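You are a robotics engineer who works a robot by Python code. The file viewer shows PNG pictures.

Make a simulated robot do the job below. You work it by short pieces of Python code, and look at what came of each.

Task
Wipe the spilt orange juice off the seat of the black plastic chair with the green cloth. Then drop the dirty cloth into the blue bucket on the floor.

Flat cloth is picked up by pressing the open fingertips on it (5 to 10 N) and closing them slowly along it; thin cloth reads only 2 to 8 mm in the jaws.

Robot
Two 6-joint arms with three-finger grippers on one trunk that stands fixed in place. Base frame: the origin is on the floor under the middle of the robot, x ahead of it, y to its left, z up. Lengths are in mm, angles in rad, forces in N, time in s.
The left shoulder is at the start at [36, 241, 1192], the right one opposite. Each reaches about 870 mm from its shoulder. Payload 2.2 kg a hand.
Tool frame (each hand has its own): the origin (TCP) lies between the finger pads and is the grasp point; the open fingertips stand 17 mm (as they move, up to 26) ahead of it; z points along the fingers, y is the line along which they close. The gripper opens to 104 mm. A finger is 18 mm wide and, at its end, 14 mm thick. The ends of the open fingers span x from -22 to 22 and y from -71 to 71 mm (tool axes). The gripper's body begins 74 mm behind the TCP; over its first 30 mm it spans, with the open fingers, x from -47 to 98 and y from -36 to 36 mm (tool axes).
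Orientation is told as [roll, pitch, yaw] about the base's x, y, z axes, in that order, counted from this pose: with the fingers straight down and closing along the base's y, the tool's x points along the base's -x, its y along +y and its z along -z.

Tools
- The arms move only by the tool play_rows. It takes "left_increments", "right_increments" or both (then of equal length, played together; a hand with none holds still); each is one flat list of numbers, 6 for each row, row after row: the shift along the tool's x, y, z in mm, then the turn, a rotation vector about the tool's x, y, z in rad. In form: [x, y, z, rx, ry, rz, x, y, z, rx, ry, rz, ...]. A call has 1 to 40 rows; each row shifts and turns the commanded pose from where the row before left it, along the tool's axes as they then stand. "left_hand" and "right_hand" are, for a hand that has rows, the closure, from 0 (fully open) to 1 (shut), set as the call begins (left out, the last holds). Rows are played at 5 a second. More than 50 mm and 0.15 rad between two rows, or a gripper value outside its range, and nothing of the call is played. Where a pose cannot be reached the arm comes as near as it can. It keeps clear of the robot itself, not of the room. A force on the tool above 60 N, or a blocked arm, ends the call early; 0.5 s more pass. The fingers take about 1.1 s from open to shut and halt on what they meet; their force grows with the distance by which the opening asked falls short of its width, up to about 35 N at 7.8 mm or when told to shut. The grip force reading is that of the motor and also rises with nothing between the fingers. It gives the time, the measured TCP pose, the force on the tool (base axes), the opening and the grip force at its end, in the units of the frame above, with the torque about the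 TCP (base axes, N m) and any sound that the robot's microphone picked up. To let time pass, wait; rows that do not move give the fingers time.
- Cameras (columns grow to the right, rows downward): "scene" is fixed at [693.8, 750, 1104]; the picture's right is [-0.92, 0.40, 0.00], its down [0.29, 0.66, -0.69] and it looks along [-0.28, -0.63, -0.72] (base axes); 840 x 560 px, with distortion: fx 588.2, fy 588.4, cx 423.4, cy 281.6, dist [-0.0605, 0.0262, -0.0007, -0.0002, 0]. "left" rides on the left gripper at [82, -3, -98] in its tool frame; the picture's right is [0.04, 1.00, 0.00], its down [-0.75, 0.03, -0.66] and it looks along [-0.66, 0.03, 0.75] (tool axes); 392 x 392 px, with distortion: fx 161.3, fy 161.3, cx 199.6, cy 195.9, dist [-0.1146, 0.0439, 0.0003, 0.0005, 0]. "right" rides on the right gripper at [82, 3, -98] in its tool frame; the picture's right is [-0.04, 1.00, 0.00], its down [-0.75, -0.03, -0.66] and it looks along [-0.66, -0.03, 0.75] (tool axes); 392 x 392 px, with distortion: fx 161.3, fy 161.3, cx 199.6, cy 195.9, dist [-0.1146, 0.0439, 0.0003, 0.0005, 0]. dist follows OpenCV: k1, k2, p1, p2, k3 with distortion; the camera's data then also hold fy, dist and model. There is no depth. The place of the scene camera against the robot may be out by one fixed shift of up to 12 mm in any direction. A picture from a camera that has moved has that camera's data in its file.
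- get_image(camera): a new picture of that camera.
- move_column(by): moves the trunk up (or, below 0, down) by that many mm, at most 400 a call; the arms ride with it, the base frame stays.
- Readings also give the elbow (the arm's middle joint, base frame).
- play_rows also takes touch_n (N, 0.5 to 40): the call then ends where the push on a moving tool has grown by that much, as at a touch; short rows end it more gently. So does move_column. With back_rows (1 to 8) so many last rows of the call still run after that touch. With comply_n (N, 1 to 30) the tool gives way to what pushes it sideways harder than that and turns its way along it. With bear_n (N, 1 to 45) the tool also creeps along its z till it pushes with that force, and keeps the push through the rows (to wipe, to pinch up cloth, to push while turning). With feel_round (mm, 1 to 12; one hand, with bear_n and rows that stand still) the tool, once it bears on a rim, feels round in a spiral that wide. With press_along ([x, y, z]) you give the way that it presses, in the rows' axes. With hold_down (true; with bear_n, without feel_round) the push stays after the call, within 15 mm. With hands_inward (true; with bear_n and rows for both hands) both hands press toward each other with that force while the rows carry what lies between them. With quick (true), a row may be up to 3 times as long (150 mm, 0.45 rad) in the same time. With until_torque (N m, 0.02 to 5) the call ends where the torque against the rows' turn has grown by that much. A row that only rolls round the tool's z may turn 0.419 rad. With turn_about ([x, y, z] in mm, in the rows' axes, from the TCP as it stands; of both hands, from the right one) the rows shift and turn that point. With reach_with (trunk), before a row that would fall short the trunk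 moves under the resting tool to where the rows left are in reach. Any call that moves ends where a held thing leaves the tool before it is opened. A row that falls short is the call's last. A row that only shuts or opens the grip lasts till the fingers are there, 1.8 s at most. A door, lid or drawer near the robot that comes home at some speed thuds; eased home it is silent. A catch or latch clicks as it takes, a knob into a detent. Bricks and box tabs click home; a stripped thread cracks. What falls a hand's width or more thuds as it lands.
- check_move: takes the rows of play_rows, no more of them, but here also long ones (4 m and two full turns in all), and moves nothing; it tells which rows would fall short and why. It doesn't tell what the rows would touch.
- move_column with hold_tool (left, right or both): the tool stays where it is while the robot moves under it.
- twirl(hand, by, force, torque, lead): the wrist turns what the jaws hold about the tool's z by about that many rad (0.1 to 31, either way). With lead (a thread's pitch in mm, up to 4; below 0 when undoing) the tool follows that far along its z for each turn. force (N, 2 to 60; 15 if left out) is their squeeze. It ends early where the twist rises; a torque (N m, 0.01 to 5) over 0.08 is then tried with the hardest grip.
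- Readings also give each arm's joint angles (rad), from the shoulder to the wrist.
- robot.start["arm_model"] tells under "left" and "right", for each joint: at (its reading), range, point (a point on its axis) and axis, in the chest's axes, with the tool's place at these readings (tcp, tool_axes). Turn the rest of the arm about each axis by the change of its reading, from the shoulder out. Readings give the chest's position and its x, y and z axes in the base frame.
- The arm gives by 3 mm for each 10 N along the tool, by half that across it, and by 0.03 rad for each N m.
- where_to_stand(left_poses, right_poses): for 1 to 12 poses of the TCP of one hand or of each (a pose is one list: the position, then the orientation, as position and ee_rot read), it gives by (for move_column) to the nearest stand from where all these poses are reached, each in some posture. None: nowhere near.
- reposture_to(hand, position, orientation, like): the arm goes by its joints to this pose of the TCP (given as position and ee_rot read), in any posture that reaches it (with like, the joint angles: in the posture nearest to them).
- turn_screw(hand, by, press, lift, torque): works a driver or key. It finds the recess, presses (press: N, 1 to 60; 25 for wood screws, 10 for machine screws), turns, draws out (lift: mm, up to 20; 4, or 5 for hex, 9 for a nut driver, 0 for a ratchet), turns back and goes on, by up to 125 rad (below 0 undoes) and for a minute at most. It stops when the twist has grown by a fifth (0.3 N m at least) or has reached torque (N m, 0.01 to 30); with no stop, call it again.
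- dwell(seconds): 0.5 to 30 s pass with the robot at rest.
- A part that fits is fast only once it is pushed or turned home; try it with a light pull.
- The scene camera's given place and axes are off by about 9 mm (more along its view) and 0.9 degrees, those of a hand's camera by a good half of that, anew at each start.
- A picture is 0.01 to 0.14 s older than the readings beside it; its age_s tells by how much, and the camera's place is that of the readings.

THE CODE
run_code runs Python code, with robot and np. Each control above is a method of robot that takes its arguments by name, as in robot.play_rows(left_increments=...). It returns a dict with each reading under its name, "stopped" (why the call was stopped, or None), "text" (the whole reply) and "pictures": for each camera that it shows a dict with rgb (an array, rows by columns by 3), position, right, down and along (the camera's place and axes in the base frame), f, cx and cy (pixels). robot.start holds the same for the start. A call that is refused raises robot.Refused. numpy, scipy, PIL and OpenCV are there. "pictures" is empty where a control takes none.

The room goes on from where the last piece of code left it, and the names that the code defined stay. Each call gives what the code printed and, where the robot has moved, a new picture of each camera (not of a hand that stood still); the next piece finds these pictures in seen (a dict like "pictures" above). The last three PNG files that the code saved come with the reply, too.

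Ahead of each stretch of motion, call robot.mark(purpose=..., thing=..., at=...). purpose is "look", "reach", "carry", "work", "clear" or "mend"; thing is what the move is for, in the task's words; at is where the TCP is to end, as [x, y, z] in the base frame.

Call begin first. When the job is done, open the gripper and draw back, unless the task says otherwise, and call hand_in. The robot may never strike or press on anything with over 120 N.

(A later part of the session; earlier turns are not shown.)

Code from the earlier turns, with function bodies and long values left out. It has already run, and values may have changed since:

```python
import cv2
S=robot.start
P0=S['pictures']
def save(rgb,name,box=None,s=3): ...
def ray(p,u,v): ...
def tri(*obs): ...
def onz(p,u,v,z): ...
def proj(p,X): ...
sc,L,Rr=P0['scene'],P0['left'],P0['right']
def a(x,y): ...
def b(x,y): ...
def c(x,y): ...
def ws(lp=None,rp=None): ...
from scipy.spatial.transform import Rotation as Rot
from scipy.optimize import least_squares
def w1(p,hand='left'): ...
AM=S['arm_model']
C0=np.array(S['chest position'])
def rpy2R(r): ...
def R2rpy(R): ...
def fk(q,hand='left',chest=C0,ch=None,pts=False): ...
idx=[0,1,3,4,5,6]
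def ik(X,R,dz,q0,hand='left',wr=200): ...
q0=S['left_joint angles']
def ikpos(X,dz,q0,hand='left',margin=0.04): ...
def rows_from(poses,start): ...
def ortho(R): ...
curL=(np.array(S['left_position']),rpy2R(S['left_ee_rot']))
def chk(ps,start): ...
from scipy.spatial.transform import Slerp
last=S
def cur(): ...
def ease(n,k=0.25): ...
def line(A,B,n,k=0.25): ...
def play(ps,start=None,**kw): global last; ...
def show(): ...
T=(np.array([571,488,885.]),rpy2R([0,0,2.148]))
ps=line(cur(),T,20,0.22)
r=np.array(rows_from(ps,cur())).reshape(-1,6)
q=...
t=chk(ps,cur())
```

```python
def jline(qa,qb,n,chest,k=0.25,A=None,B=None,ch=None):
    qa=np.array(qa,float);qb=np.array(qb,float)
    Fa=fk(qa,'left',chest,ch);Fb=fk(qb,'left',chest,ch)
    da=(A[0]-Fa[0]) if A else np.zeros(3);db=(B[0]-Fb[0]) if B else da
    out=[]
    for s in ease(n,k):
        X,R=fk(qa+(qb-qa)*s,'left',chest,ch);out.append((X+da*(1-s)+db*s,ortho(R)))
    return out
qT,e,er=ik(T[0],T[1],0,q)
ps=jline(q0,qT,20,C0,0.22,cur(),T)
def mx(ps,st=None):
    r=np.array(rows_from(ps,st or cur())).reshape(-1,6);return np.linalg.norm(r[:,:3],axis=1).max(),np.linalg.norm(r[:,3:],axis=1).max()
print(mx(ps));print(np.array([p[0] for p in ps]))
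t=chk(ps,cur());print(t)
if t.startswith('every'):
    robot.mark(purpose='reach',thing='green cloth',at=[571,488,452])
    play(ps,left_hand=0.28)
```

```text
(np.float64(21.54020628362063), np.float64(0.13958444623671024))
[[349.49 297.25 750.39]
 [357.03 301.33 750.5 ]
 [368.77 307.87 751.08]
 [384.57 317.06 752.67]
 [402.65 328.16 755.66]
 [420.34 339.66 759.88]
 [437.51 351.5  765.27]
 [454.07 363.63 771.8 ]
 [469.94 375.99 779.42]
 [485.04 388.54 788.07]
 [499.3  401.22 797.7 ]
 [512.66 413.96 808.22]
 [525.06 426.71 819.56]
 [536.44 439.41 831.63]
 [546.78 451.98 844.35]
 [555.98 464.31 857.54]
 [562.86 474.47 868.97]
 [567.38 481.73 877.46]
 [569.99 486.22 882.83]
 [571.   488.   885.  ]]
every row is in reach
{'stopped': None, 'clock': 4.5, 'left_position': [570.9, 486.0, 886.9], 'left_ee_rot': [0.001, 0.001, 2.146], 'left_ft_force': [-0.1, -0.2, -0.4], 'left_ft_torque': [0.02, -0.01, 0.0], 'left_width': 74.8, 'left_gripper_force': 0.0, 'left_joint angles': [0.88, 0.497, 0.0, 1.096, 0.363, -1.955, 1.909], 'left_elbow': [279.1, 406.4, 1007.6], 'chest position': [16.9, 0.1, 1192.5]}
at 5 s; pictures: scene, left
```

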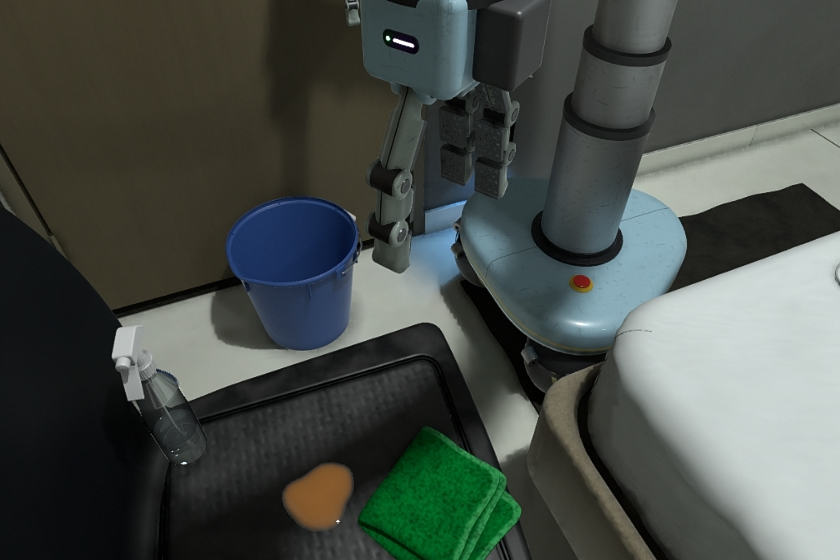

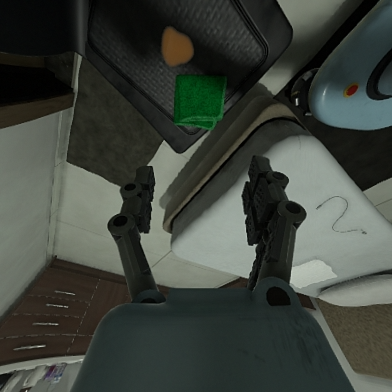

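```python
P1=dict(seen);L1=P1['left']
save(L1['rgb'],'a.png',(140,10,260,140),8)
def omask(rgb):
    h=cv2.cvtColor(np.asarray(rgb).astype(np.uint8),cv2.COLOR_RGB2HSV)
    return ((h[...,0]>7)&(h[...,0]<20)&(h[...,1]>120)&(h[...,2]>70)).astype(np.uint8)
def gmask(rgb):
    h=cv2.cvtColor(np.asarray(rgb).astype(np.uint8),cv2.COLOR_RGB2HSV)
    return ((h[...,0]>50)&(h[...,0]<85)&(h[...,1]>120)&(h[...,2]>25)).astype(np.uint8)
def big(m):
    cs,_=cv2.findContours(m,cv2.RETR_EXTERNAL,cv2.CHAIN_APPROX_NONE);return max(cs,key=cv2.contourArea)
def cen(c):
    M=cv2.moments(c);return M['m10']/M['m00'],M['m01']/M['m00']
obs=[(p,*cen(big(omask(p['rgb'])))) for p in (sc,L,L1)]
print(tri(*obs),tri(*obs[1:]))
for p in (sc,L,L1):
    c_=big(omask(p['rgb']))[:,0];W=np.array([onz(p,u,v,421) for u,v in c_]);print(W.min(0),W.max(0))
    g=cv2.approxPolyDP(big(gmask(p['rgb'])),2,True)[:,0];print(np.array([onz(p,u,v,430)[:2] for u,v in g]).tolist())
JU=np.array([onz(sc,u,v,421) for u,v in big(omask(sc['rgb']))[::8,0]]);print(JU[:,:2].tolist())
```

```text
(array([690.9, 427.4, 420.1]), [1.6, 1.6, 2.8]) (array([690.2, 426.4, 422.5]), [2.0, 2.0])
[650.8 394.9 421. ] [727.2 467.6 421. ]
[[541.3, 398.5], [635.8, 459.0], [656.8, 476.0], [659.1, 482.6], [634.0, 537.1], [545.1, 575.9], [492.0, 555.6], [479.1, 542.1], [485.0, 514.1], [478.4, 504.6], [478.4, 492.0], [514.6, 437.9], [530.1, 405.0]]
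[655.4 398.3 421. ] [730.8 465.4 421. ]
[[474.9, 530.9], [477.6, 485.5], [502.3, 467.6], [537.8, 403.1], [600.8, 434.4], [660.0, 479.5], [653.9, 511.7], [628.8, 534.2], [583.8, 530.9], [566.3, 546.1], [535.2, 532.2]]
[649.2 393.2 421. ] [729.  464.7 421. ]
[[656.4, 475.1], [599.3, 596.8], [576.0, 596.8], [533.7, 563.4], [493.6, 555.7], [477.7, 531.9], [476.1, 486.6], [537.4, 399.9], [553.8, 421.0], [560.8, 416.9], [613.3, 442.2]]
[[672.7, 395.5], [683.4, 396.7], [694.3, 399.2], [705.2, 401.6], [715.6, 402.8], [724.6, 408.6], [727.2, 418.4], [725.4, 429.8], [723.6, 441.0], [716.9, 451.6], [709.6, 459.8], [701.1, 463.4], [692.5, 467.1], [683.9, 463.1], [674.9, 457.9], [669.6, 449.6], [661.0, 442.6], [655.6, 434.0], [651.2, 424.7], [651.2, 413.4], [657.1, 403.7], [665.8, 398.5]]
at 5 s; pictures: a.png
```

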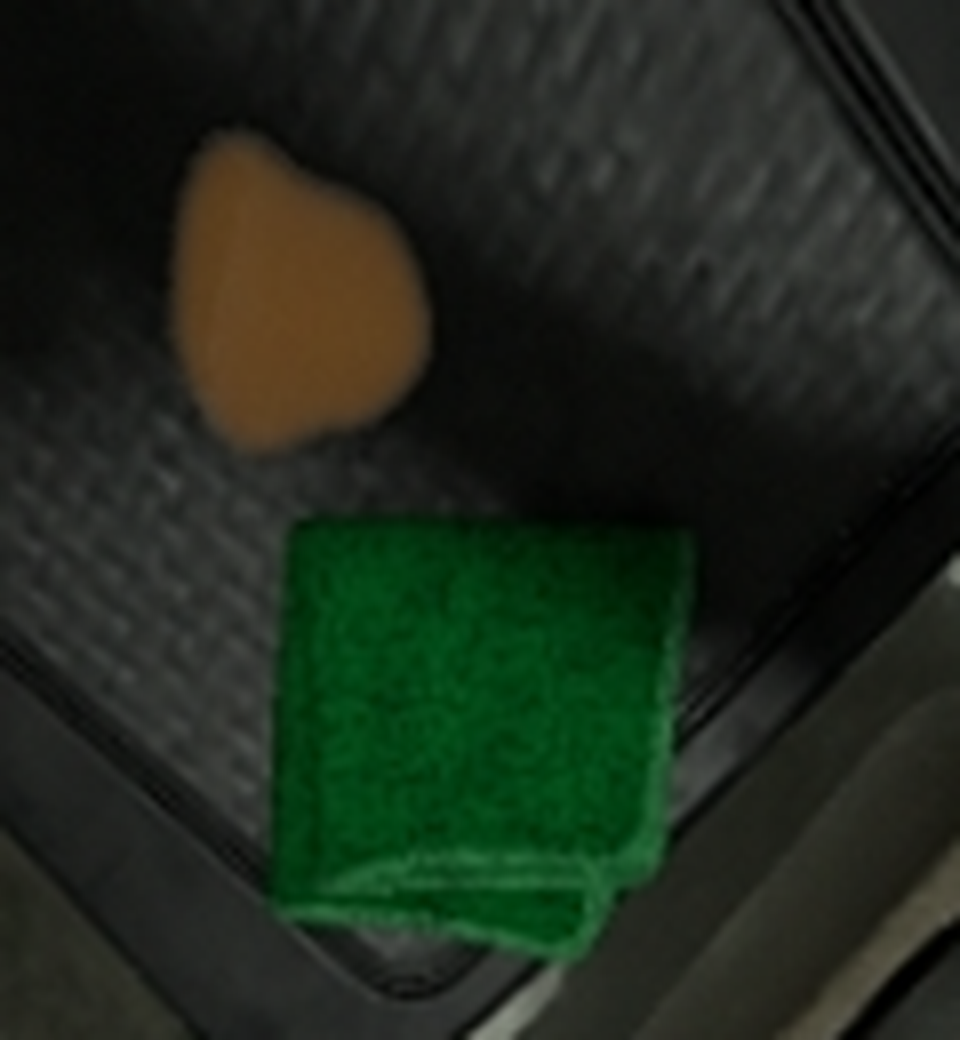

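```python
robot.mark(purpose='reach',thing='green cloth',at=[571,486,502])
last=robot.move_column(by=-383);show();print(last['text'])
```

```text
{'stopped': 'the force on the tool passed its limit at 73 N (the readings are from after the stop); the commanded pose is now the measured one', 'clock': 9.2, 'left_position': [551.2, 488.4, 463.7], 'left_ee_rot': [0.187, -0.108, 2.131], 'left_ft_force': [0.2, -0.2, 1.8], 'left_ft_torque': [0.0, 0.01, -0.01], 'left_width': 78.9, 'left_gripper_force': 0.0, 'left_joint angles': [0.915, 0.559, 0.0, 1.258, 0.466, -2.028, 1.96], 'left_elbow': [289.3, 421.8, 619.2], 'chest position': [100.8, 0.6, 864.7]}
clock: 9.2
left_position: [551.2, 488.4, 463.7]
left_ee_rot: [0.187, -0.108, 2.131]
left_ft_force: [0.2, -0.2, 1.8]
left_ft_torque: [0.0, 0.01, -0.01]
left_width: 78.9
left_gripper_force: 0.0
left_joint angles: [0.915, 0.559, 0.0, 1.258, 0.466, -2.028, 1.96]
left_elbow: [289.3, 421.8, 619.2]
right_position: [398.9, -241.7, 387.2]
right_ee_rot: [0.004, 0.01, -0.001]
right_ft_force: [0.5, -0.3, -0.5]
right_ft_torque: [0.04, -0.01, -0.02]
right_width: 103.9
right_gripper_force: 0.1
right_joint angles: [0.241, 0.003, 0.0, 2.1, 0.005, -1.953, 0.003]
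right_elbow: [94.0, -243.0, 513.0]
trunk travel left (down, up): [-57.0, 685.0]
chest position: [100.8, 0.6, 864.7]
chest axes: [[0.9212, 0.0004, -0.389], [-0.0001, 1.0, 0.0008], [0.389, -0.0007, 0.9212]]
stops so far: 1, the hardest at 73 N
stopped: the force on the tool passed its limit at 73 N (the readings are from after the stop); the commanded pose is now the measured one
the left hand was carried 21.0 mm aside
at 10 s; hardest force stop 73 N; pictures: scene, right, left
```

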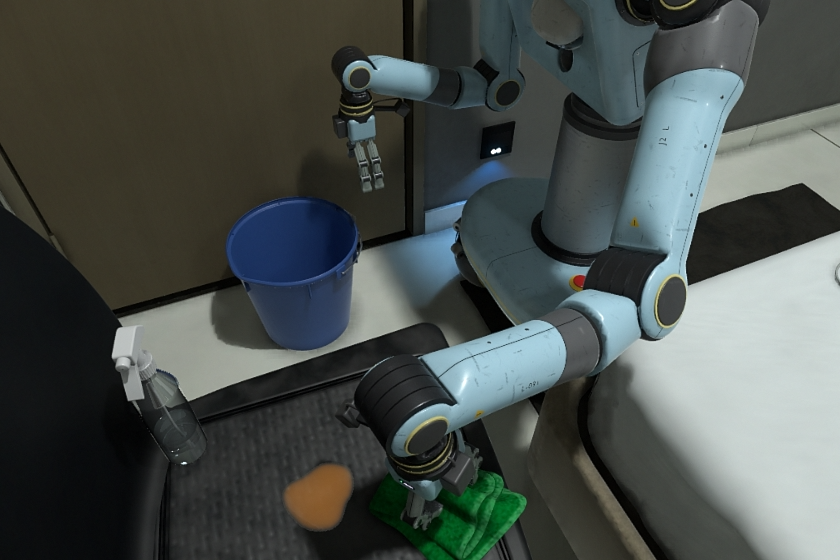

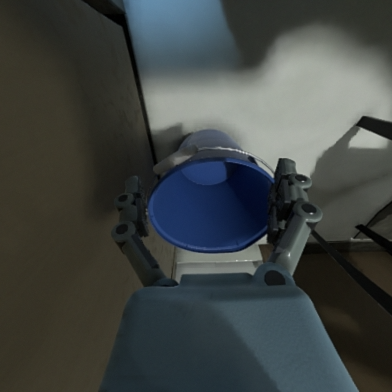

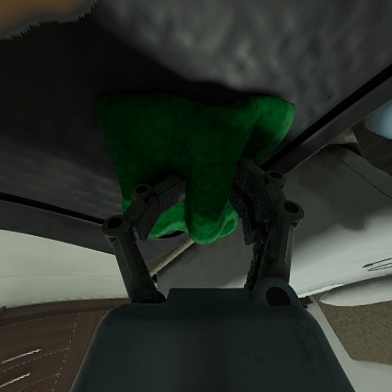

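```python
P2=dict(seen)
def gam(rgb,g=0.6): return (255*(np.asarray(rgb)/255.)**g).astype(np.uint8)
save(gam(P2['scene']['rgb']),'a.png',(260,380,560,560),4)
save(gam(P2['left']['rgb']),'b.png',(60,60,340,320),4)
print(cen(big(omask(P2['scene']['rgb']))),cen(big(omask(sc['rgb']))))
def chest(): return np.array(last['chest position']),np.array(last['chest axes']).T
C1,CH1=chest()
X,R,pp=fk(last['left_joint angles'],'left',C1,CH1,pts=True);print(X,R2rpy(R),R,pp)
def ik2(X,R,q0,wr=200,margin=0.0):
    cc,ch=chest();rg=np.array(AM['left']['range'])[idx]+[margin,-margin]
    def full(x):
        q=np.zeros(7);q[idx]=x;return q
    def f(x):
        p,r=fk(full(x),'left',cc,ch)
        return np.r_[p-X,wr*Rot.from_matrix(r@R.T).as_rotvec()]
    s=least_squares(f,np.clip(np.array(q0)[idx],rg[:,0]+1e-3,rg[:,1]-1e-3),bounds=(rg[:,0],rg[:,1]))
    return full(s.x),round(np.linalg.norm(s.fun[:3]),1),round(np.linalg.norm(s.fun[3:])/wr,3)
qc=last['left_joint angles']
for pos,pt,yaw in (([555,485,475],0,2.148),([555,485,450],0,2.148),([690,430,450],0,1.85),([720,430,450],0,1.85),([750,430,450],0,1.85),([750,430,450],.15,1.85),([750,470,450],.25,1.85)):
    print(pos,pt,ik2(np.array(pos),rpy2R([-pt,0,yaw]),qc),rpy2R([-pt,0,yaw])[:,2])
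X,R=cur()
for nm,v in (('thumb',[0,-46,22]),('f1',[13,46,22]),('f2',[-13,46,22])): print(nm,X+R@v,proj(P2['left'],X+R@v),proj(P2['scene'],X+R@v))
for p in (P2['scene'],P2['left']):
    g=cv2.approxPolyDP(big(gmask(gam(p['rgb'],0.8))),3,True)[:,0];print(np.array([onz(p,u,v,430)[:2] for u,v in g]).tolist())
```

```text
(319.50462462462457, 496.0887087087087) (319.1676086410449, 495.64531524742523)
[550.63 489.17 463.04] [ 0.19 -0.11  2.13] [[ 0.53 -0.82 -0.21]
 [-0.84 -0.54 -0.01]
 [-0.11  0.18 -0.98]] [[119.01 170.81 857.36]
 [119.   241.71 857.41]
 [162.   296.38 781.51]
 [288.87 423.95 619.44]
 [389.81 455.92 618.08]
 [595.86 490.99 670.37]
 [584.1  490.5  616.64]]
[555, 485, 475] 0 (array([ 0.77,  0.65,  0.  ,  1.49,  0.63, -1.88,  2.09]), np.float64(0.0), np.float64(0.0)) [ 0.  0. -1.]
[555, 485, 450] 0 (array([ 0.76,  0.63,  0.  ,  1.44,  0.6 , -1.82,  2.07]), np.float64(0.0), np.float64(0.0)) [ 0.  0. -1.]
[690, 430, 450] 0 (array([ 1.24,  0.33,  0.  ,  0.79,  0.22, -1.66,  1.62]), np.float64(0.0), np.float64(0.0)) [ 0.  0. -1.]
[720, 430, 450] 0 (array([ 1.46,  0.29,  0.  ,  0.38,  0.14, -1.47,  1.58]), np.float64(0.0), np.float64(0.0)) [ 0.  0. -1.]
[750, 430, 450] 0 (array([ 1.57,  0.28,  0.  ,  0.18,  0.11, -1.31,  1.57]), np.float64(12.0), np.float64(0.06)) [ 0.  0. -1.]
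[750, 430, 450] 0.15 (array([ 1.43,  0.28,  0.  ,  0.44,  0.14, -1.34,  1.59]), np.float64(0.0), np.float64(0.0)) [ 0.14  0.04 -0.99]
[750, 470, 450] 0.25 (array([ 1.35,  0.35,  0.  ,  0.56,  0.2 , -1.29,  1.56]), np.float64(0.0), np.float64(0.0)) [ 0.24  0.07 -0.97]
thumb [584.3  513.   433.71] [[148.97 177.01]] [[428.42 520.15]]
f1 [515.56 452.45 449.31] [[255.12 168.69]] [[460.06 447.56]]
f2 [501.83 474.35 452.11] [[248.12 192.11]] [[478.5 457.5]]
[[470.5, 536.7], [485.0, 514.1], [480.8, 496.5], [501.7, 478.8], [512.6, 492.3], [521.5, 491.2], [536.2, 499.6], [553.2, 482.7], [562.7, 489.4], [562.8, 506.5], [594.4, 520.6], [614.2, 497.0], [590.8, 467.7], [605.3, 439.2], [641.9, 472.2], [618.3, 510.2], [602.7, 550.7], [549.2, 574.2], [488.7, 552.0]]
[[518.4, 398.9], [536.7, 404.7], [551.6, 415.0], [550.4, 423.3], [576.6, 439.5], [575.8, 448.1], [583.7, 441.6], [594.3, 443.7], [605.9, 455.2], [625.7, 464.8], [630.7, 473.4], [633.4, 470.0], [637.7, 471.9], [637.2, 477.1], [602.3, 537.8], [589.8, 574.4], [585.2, 557.3], [592.7, 540.8], [590.2, 530.6], [593.6, 526.6], [590.3, 527.8], [589.2, 520.3], [592.5, 511.6], [583.7, 505.9], [583.5, 502.1], [585.3, 506.6], [590.1, 501.9], [580.5, 500.5], [573.2, 491.9], [552.3, 493.6], [537.3, 512.8], [537.0, 521.1], [543.2, 517.3], [537.6, 528.5], [551.5, 559.9], [545.6, 611.4], [529.4, 614.5], [515.5, 583.5], [499.5, 583.2], [467.1, 610.7], [446.2, 608.2], [431.7, 566.1], [454.1, 524.1], [493.5, 504.6], [520.8, 462.1], [533.0, 430.5], [530.0, 427.5], [513.9, 430.1], [506.3, 437.2], [508.1, 447.0], [499.6, 451.4], [498.5, 419.2]]
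at 10 s; pictures: a.png, b.png
```

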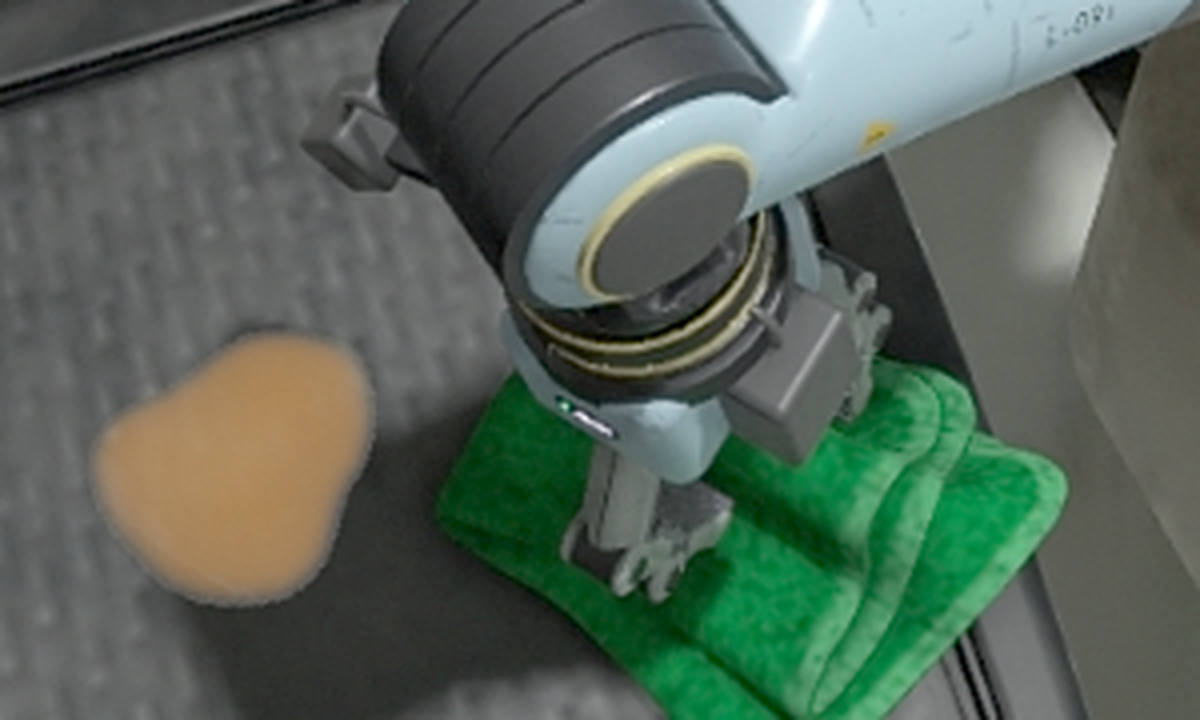

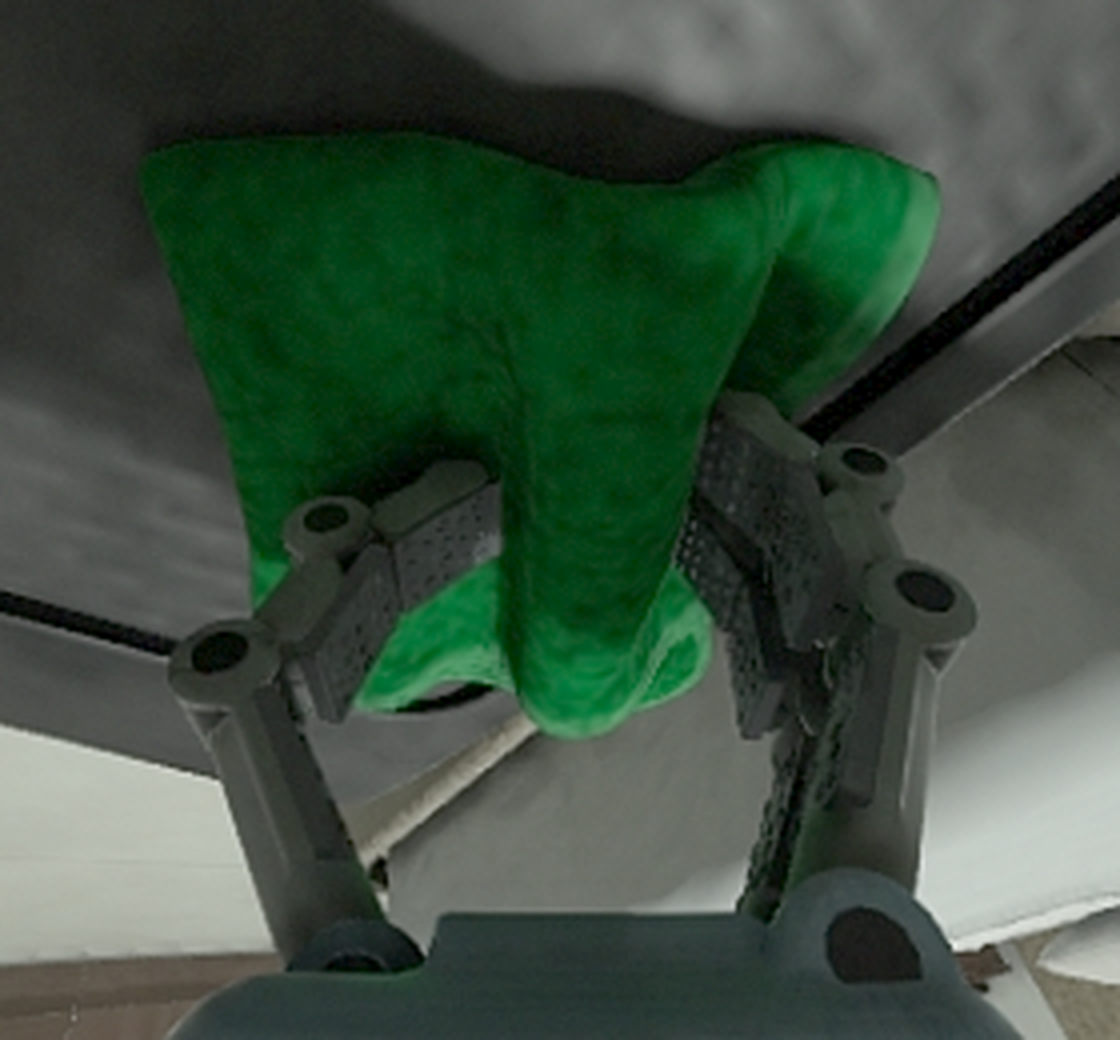

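```python
T=(np.array([553,483,470.]),rpy2R([0,0,2.131]))
ps=line(cur(),T,5,0.3)
ps=[(X+[0,0,b_],R) for (X,R),b_ in zip(ps,(3,4,3,1,0))]
t=chk(ps,cur());print(t,mx(ps))
robot.mark(purpose='mend',thing='green cloth',at=[553,483,470])
play(ps);print(last['chest axes'])
save(gam(robot.get_image(camera='left')['pictures']['left']['rgb']),'b.png',(60,60,340,320),3)
```

```text
every row is in reach (np.float64(3.7272146651967724), np.float64(0.05920273637124618))
{'stopped': None, 'clock': 11.5, 'left_position': [551.9, 483.4, 470.1], 'left_ee_rot': [-0.007, -0.009, 2.13], 'left_ft_force': [-1.2, 1.1, 11.0], 'left_ft_torque': [-0.06, 0.25, -0.07], 'left_width': 75.5, 'left_gripper_force': 0.0, 'left_joint angles': [0.754, 0.654, 0.0, 1.506, 0.632, -1.869, 2.086], 'left_elbow': [244.7, 447.7, 611.3], 'chest position': [100.8, -0.8, 865.1]}
[[0.9207, 0.0003, -0.3903], [-0.0001, 1.0, 0.0004], [0.3903, -0.0004, 0.9207]]
at 12 s; pictures: scene, left, b.png
```

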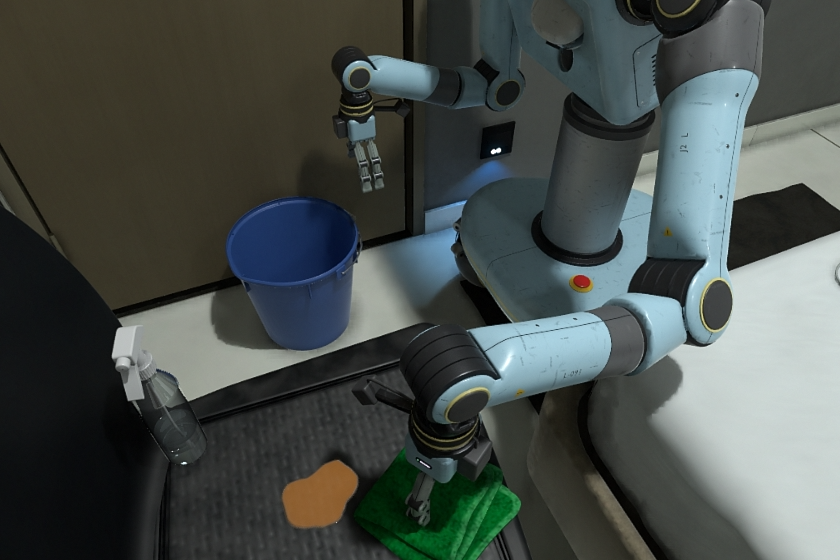

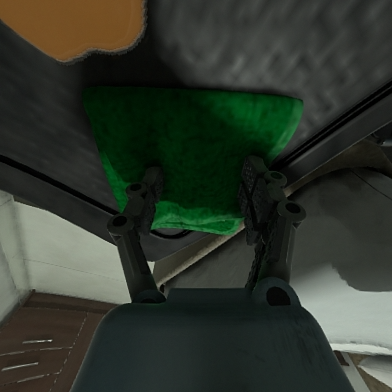

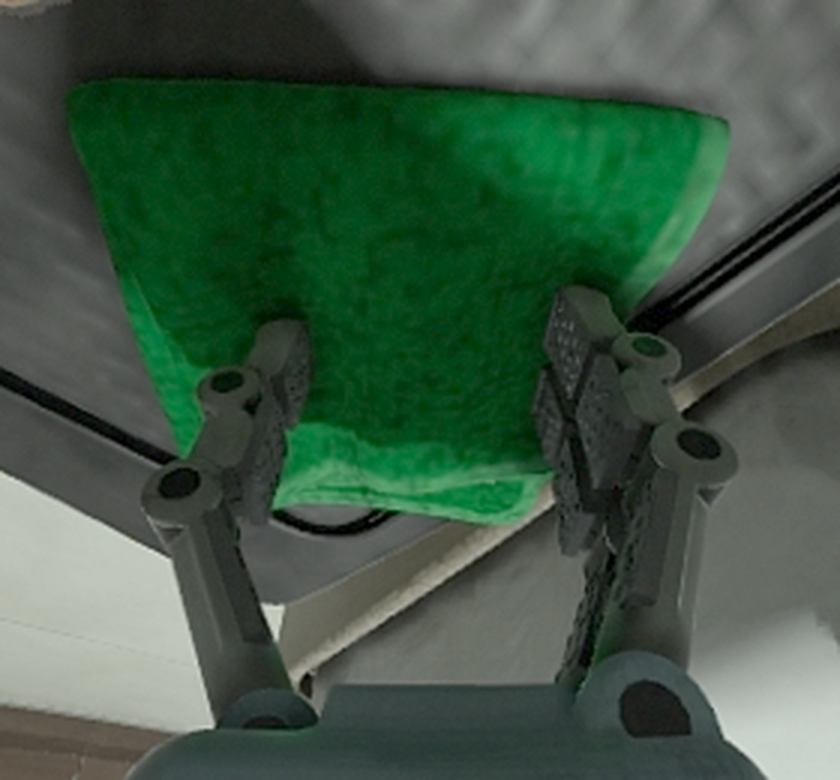

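```python
P3=dict(seen)
ims=[gam(p['scene']['rgb'])[300:560,100:560] for p in (P1,P2,P3)]
save(np.vstack(ims),'a.png',None,2)
s3,L3=P3['scene'],P3['left']
for p in (s3,L3):
    c_=big(omask(p['rgb']))[:,0];W=np.array([onz(p,u,v,421) for u,v in c_]);print(W.min(0),W.max(0))
print('B',tri((L3,84,89),(s3,355,514)))
print('A',tri((L3,302,100),(L1,140+692/8,10+530/8)))
for z in (421,430,440,448):
    print(z,onz(L3,84,89,z),onz(L3,302,100,z),onz(s3,355,514,z))
X,R=cur()
for zz in (17,22,26): print(zz,proj(L3,X+R@[9,-38,zz]),proj(L3,X+R@[22,38,zz]))
for nm,box in (('seat edge',(200,340,330,420)),('bottle',(105,320,215,470)),('door',(20,150,200,330))):
    f=lambda p:cv2.cvtColor(np.asarray(p['scene']['rgb']).astype(np.uint8),cv2.COLOR_RGB2GRAY)[box[1]:box[3],box[0]:box[2]].astype(np.float32)
    print(nm,[np.round(cv2.phaseCorrelate(f(P0),f(p),cv2.createHanningWindow(f(p).shape[::-1],cv2.CV_32F))[0],2) for p in (P1,P2,P3)])
```

```text
[642.  392.7 421. ] [732.6 465.8 421. ]
[639.3 411.3 421. ] [707.4 472.1 421. ]
B (array([659.1, 473.5, 435.2]), [0.0, 0.0])
A (array([545.9, 397.6, 477. ]), [0.3, 0.3])
421 [665.7 479.8 421. ] [514.6 386.5 421. ] [658.3 467.6 421. ]
430 [661.5 475.8 430. ] [519.6 388.2 430. ] [658.8 471.3 430. ]
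440 [656.7 471.3 440. ] [525.3 390.2 440. ] [659.3 475.5 440. ]
448 [653.  467.8 448. ] [529.7 391.7 448. ] [659.7 478.8 448. ]
17 [[153.14 169.8 ]] [[246.84 158.93]]
22 [[154.42 166.72]] [[245.45 156.02]]
26 [[155.4  164.37]] [[244.39 153.82]]
seat edge [array([ 0.49, -0.03]), array([ 0.41, -0.02]), array([ 0.48, -0.02])]
bottle [array([0.01, 0.02]), array([0.02, 0.02]), array([0.01, 0.03])]
door [array([0.01, 0.01]), array([0.  , 0.04]), array([-0.01, -0.03])]
at 12 s; pictures: a.png
```

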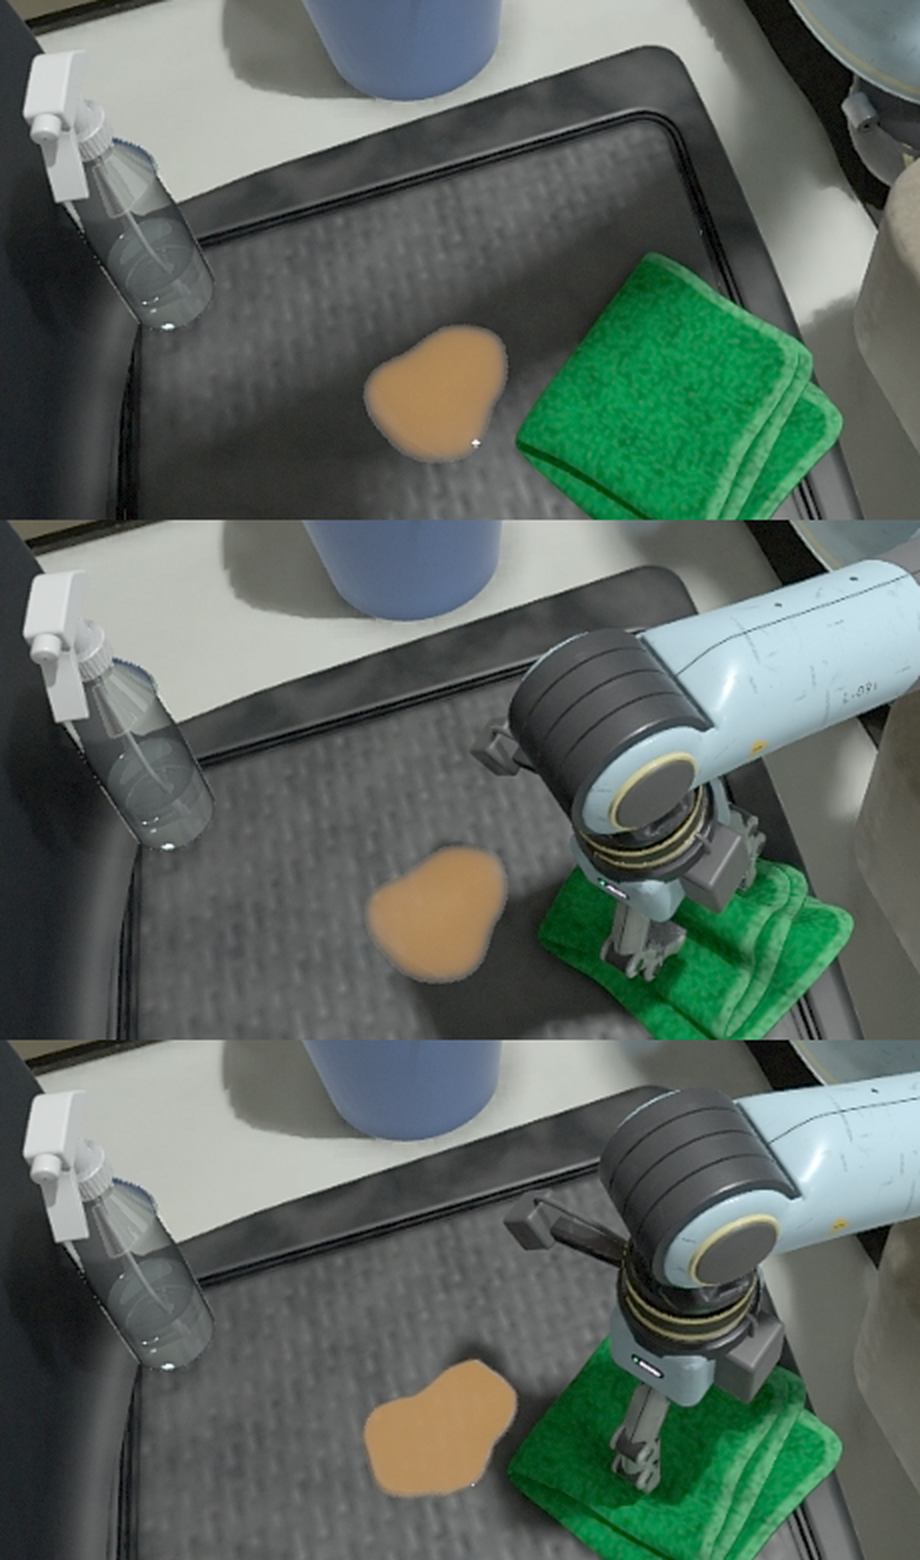

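```python
robot.mark(purpose='reach',thing='green cloth',at=[552,483,470])
for h in (0.45,0.62,0.8,1.0):
    last=robot.play_rows(left_increments=[0.]*12,left_hand=h,bear_n=7);show()
    if last['stopped']: break
print(last['text'])
save(gam(robot.get_image(camera='left')['pictures']['left']['rgb']),'b.png',(60,60,340,320),3)
save(gam(robot.get_image(camera='scene')['pictures']['scene']['rgb']),'a.png',(260,380,560,560),4)
```

```text
{'stopped': None, 'clock': 12.9, 'left_position': [551.0, 483.1, 473.8], 'left_ee_rot': [-0.01, -0.005, 2.129], 'left_ft_force': [-1.2, -0.9, 7.9], 'left_ft_torque': [-0.08, 0.12, 0.02], 'left_width': 56.5, 'left_gripper_force': 1.2, 'left_joint angles': [0.754, 0.66, 0.0, 1.513, 0.639, -1.873, 2.089], 'left_elbow': [242.0, 451.9, 612.1], 'chest position': [101.1, -0.8, 865.0]}
{'stopped': None, 'clock': 14.1, 'left_position': [550.7, 483.3, 475.4], 'left_ee_rot': [-0.007, -0.007, 2.129], 'left_ft_force': [-0.5, -0.4, 7.5], 'left_ft_torque': [-0.03, 0.1, -0.01], 'left_width': 37.4, 'left_gripper_force': 1.7, 'left_joint angles': [0.759, 0.66, 0.0, 1.511, 0.639, -1.876, 2.087], 'left_elbow': [247.6, 451.0, 614.7], 'chest position': [101.1, -0.7, 865.0]}
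{'stopped': None, 'clock': 15.8, 'left_position': [551.0, 483.0, 475.8], 'left_ee_rot': [-0.018, -0.009, 2.132], 'left_ft_force': [0.2, 1.0, 7.2], 'left_ft_torque': [-0.05, 0.02, -0.01], 'left_width': 20.4, 'left_gripper_force': 4.2, 'left_joint angles': [0.752, 0.66, 0.0, 1.522, 0.634, -1.871, 2.093], 'left_elbow': [240.8, 453.9, 613.9], 'chest position': [101.1, -0.7, 865.0]}
{'stopped': None, 'clock': 16.7, 'left_position': [553.1, 483.4, 474.8], 'left_ee_rot': [-0.018, -0.004, 2.13], 'left_ft_force': [-1.0, -0.4, 7.4], 'left_ft_torque': [-0.03, 0.01, 0.01], 'left_width': 13.1, 'left_gripper_force': 35.1, 'left_joint angles': [0.752, 0.661, 0.0, 1.524, 0.637, -1.869, 2.093], 'left_elbow': [239.3, 453.5, 611.2], 'chest position': [101.1, -0.8, 865.0]}
clock: 16.7
left_position: [553.1, 483.4, 474.8]
left_ee_rot: [-0.018, -0.004, 2.13]
left_ft_force: [-1.0, -0.4, 7.4]
left_mean force: [-1.0, -0.51, 7.28]
left_ft_torque: [-0.03, 0.01, 0.01]
left_width: 13.1
left_gripper_force: 35.1
left_joint angles: [0.752, 0.661, 0.0, 1.524, 0.637, -1.869, 2.093]
left_elbow: [239.3, 453.5, 611.2]
right_position: [398.3, -240.8, 386.2]
right_ee_rot: [0.004, 0.012, -0.001]
right_ft_force: [-0.1, -0.3, 0.0]
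right_mean force: [-0.34, -0.1, 0.28]
right_ft_torque: [0.01, 0.03, 0.01]
right_width: 103.9
right_gripper_force: 0.1
right_joint angles: [0.239, 0.002, 0.0, 2.1, 0.003, -1.95, 0.002]
right_elbow: [96.2, -244.8, 514.3]
left joints allow a turn about the tool's z of: [5.061, -0.873]
trunk travel left (down, up): [-57.0, 685.0]
chest position: [101.1, -0.8, 865.0]
chest axes: [[0.9206, 0.0001, -0.3906], [0.0, 1.0, 0.0003], [0.3906, -0.0003, 0.9206]]
stops so far: 1, the hardest at 73 N
at 17 s; pictures: scene, left, b.png, a.png
```

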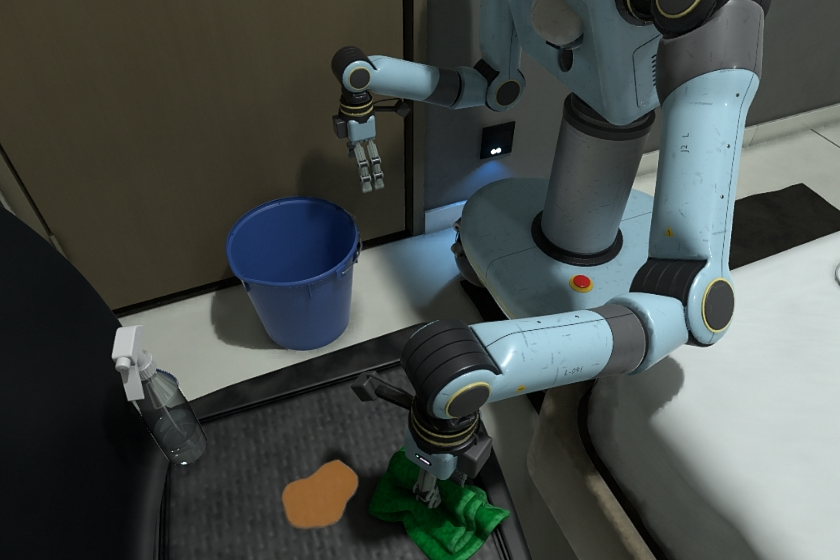

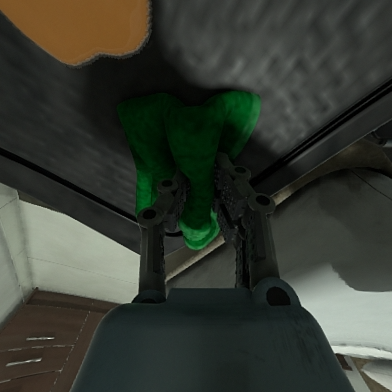

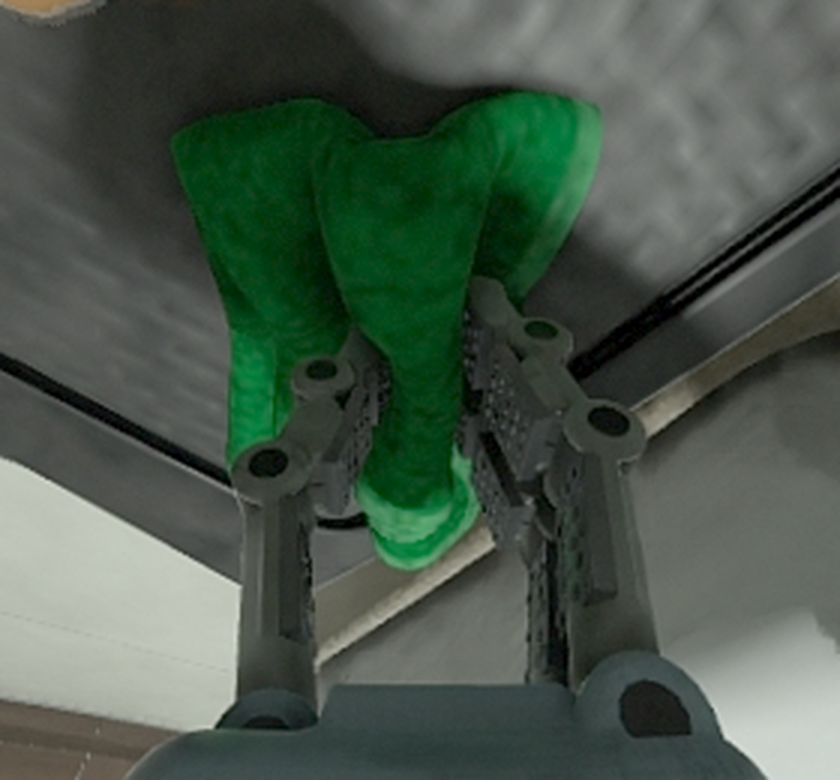

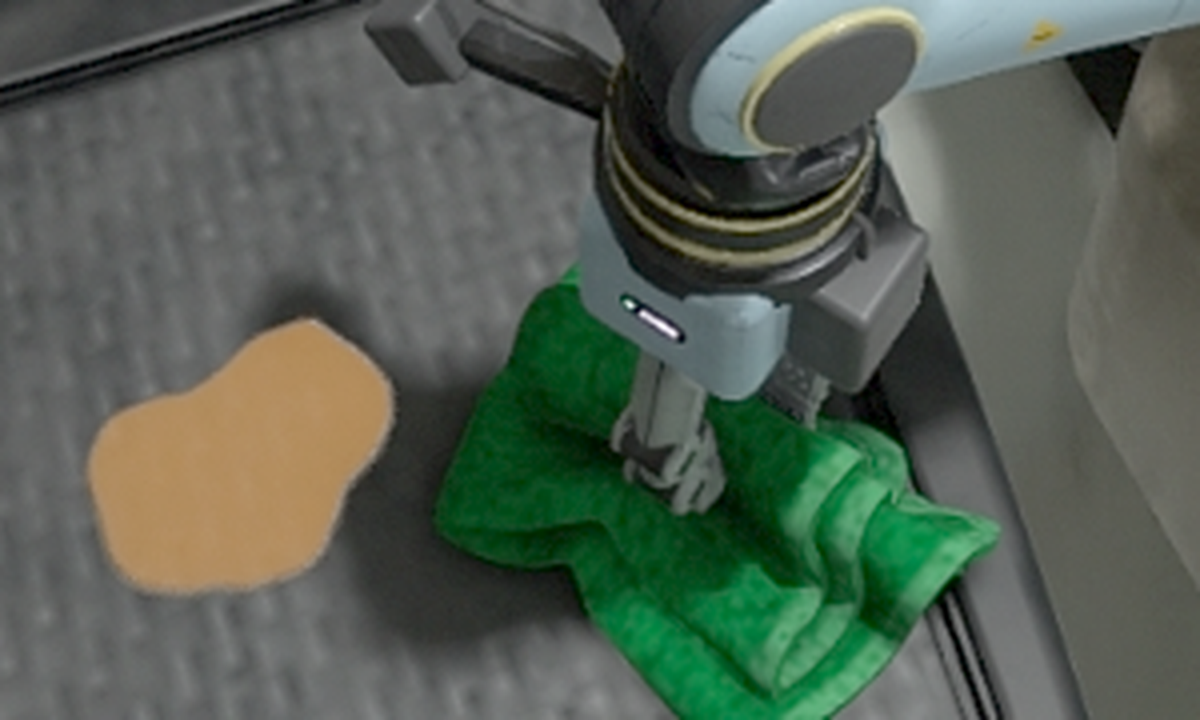

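```python
P4=dict(seen);s4,L4=P4['scene'],P4['left']
X,R=cur()
print('cloth corners in tool',[R.T@(onz(L4,u,v,440)-X) for u,v in((118,108),(260,97),(137,215))],[R.T@(onz(s4,u,v,438)-X) for u,v in((369,510),(509,513),(430,559))])
print(np.array([onz(s4,u,v,428)[:2] for u,v in big(omask(s4['rgb']))[::10,0]]).tolist())
print(np.array([onz(L4,u,v,428)[:2] for u,v in big(omask(L4['rgb']))[::25,0]]).tolist())
print('bottle base edge',[onz(s4,u,v,428) for u,v in((184,465),(168,458),(205,448))])
print('back foot',[onz(s4,u,v,428) for u,v in((165,470),(158,520),(155,555))])
qc=last['left_joint angles']
for pos,pt,yaw in (([755,438,470],0.2,1.6),([755,438,455],0.2,1.6),([755,438,455],0.25,1.6),([600,425,460],0.0,1.6)):
    print(pos,pt,ik2(np.array(pos),rpy2R([-pt,0,yaw]),qc))
```

```text
cloth corners in tool [array([ 54.65, -64.23,  35.74]), array([65.99, 42.42, 33.78]), array([-68.35, -75.02,  36.43])] [array([ 53.55, -71.84,  37.89]), array([-81.01,  15.93,  36.84]), array([-34.79, -77.34,  38.34])]
[[659.1, 396.4], [672.1, 396.6], [686.9, 403.2], [700.3, 405.9], [712.5, 404.8], [724.4, 408.0], [730.9, 418.7], [731.9, 431.5], [731.7, 444.5], [725.3, 456.0], [715.1, 461.6], [704.2, 465.0], [693.2, 468.4], [680.8, 467.4], [671.1, 460.0], [664.0, 449.9], [651.3, 441.9], [643.8, 431.4], [646.3, 416.3], [654.7, 402.6]]
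[[707.5, 461.0], [705.1, 466.7], [696.1, 468.6], [683.5, 468.2], [669.0, 456.0], [654.7, 443.7], [641.7, 430.8], [639.6, 417.3], [642.0, 408.4], [654.1, 417.1], [665.9, 426.0], [677.3, 434.9], [688.3, 444.0], [698.8, 453.1]]
bottle base edge [array([833.7, 329.6, 428. ]), array([851. , 312.2, 428. ]), array([805.6, 316.4, 428. ])]
back foot [array([856.6, 327.2, 428. ]), array([872.2, 388. , 428. ]), array([880.3, 427.5, 428. ])]
[755, 438, 470] 0.2 (array([ 1.39,  0.32,  0.  ,  0.57,  0.22, -1.39,  1.33]), np.float64(0.0), np.float64(0.0))
[755, 438, 455] 0.2 (array([ 1.41,  0.31,  0.  ,  0.49,  0.22, -1.33,  1.32]), np.float64(0.0), np.float64(0.0))
[755, 438, 455] 0.25 (array([ 1.33,  0.32,  0.  ,  0.63,  0.25, -1.34,  1.33]), np.float64(0.0), np.float64(0.0))
[600, 425, 460] 0.0 (array([ 0.89,  0.44,  0.  ,  1.38,  0.41, -1.89,  1.52]), np.float64(0.0), np.float64(0.0))
at 17 s; pictures: none, as the robot has not moved
```

```python
A=cur();T=(np.array([755,432,480.]),rpy2R([-0.2,0,1.6]))
n=13;ps=line(A,T,n,0.35)
tt=np.linspace(0,1,n+1)[1:]
ps=[(X+[0,0,36*np.sin(np.pi*t_)**0.8 if t_<1 else 0],R) for (X,R),t_ in zip(ps,tt)]
t=chk(ps,A);print(t,mx(ps));print(np.array([p[0] for p in ps]))
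if t.startswith('every'):
    robot.mark(purpose='carry',thing='green cloth',at=[755,432,475])
    play(ps)
    save(gam(robot.get_image(camera='left')['pictures']['left']['rgb']),'b.png',None,2.5)
    save(gam(robot.get_image(camera='scene')['pictures']['scene']['rgb']),'a.png',(100,340,460,560),3.5)
```

```text
every row is in reach (np.float64(23.53500962192606), np.float64(0.06297270814945423))
[[556.89 482.43 486.37]
 [565.68 480.2  494.62]
 [579.45 476.69 501.4 ]
 [598.21 471.92 506.77]
 [620.7  466.19 510.66]
 [643.4  460.41 512.92]
 [666.1  454.63 513.5 ]
 [688.8  448.85 512.41]
 [711.19 443.15 509.68]
 [729.63 438.46 505.26]
 [743.07 435.04 499.19]
 [751.53 432.88 491.38]
 [755.   432.   480.  ]]
{'stopped': None, 'clock': 19.8, 'left_position': [753.8, 429.6, 482.0], 'left_ee_rot': [-0.193, 0.002, 1.601], 'left_ft_force': [-2.5, -0.2, 10.5], 'left_ft_torque': [-0.1, 0.24, 0.15], 'left_width': 12.9, 'left_gripper_force': 33.3, 'left_joint angles': [1.379, 0.311, 0.0, 0.637, 0.216, -1.449, 1.353], 'left_elbow': [406.3, 347.1, 699.8], 'chest position': [100.6, -0.8, 865.3]}
at 20 s; pictures: scene, left, b.png, a.png
```

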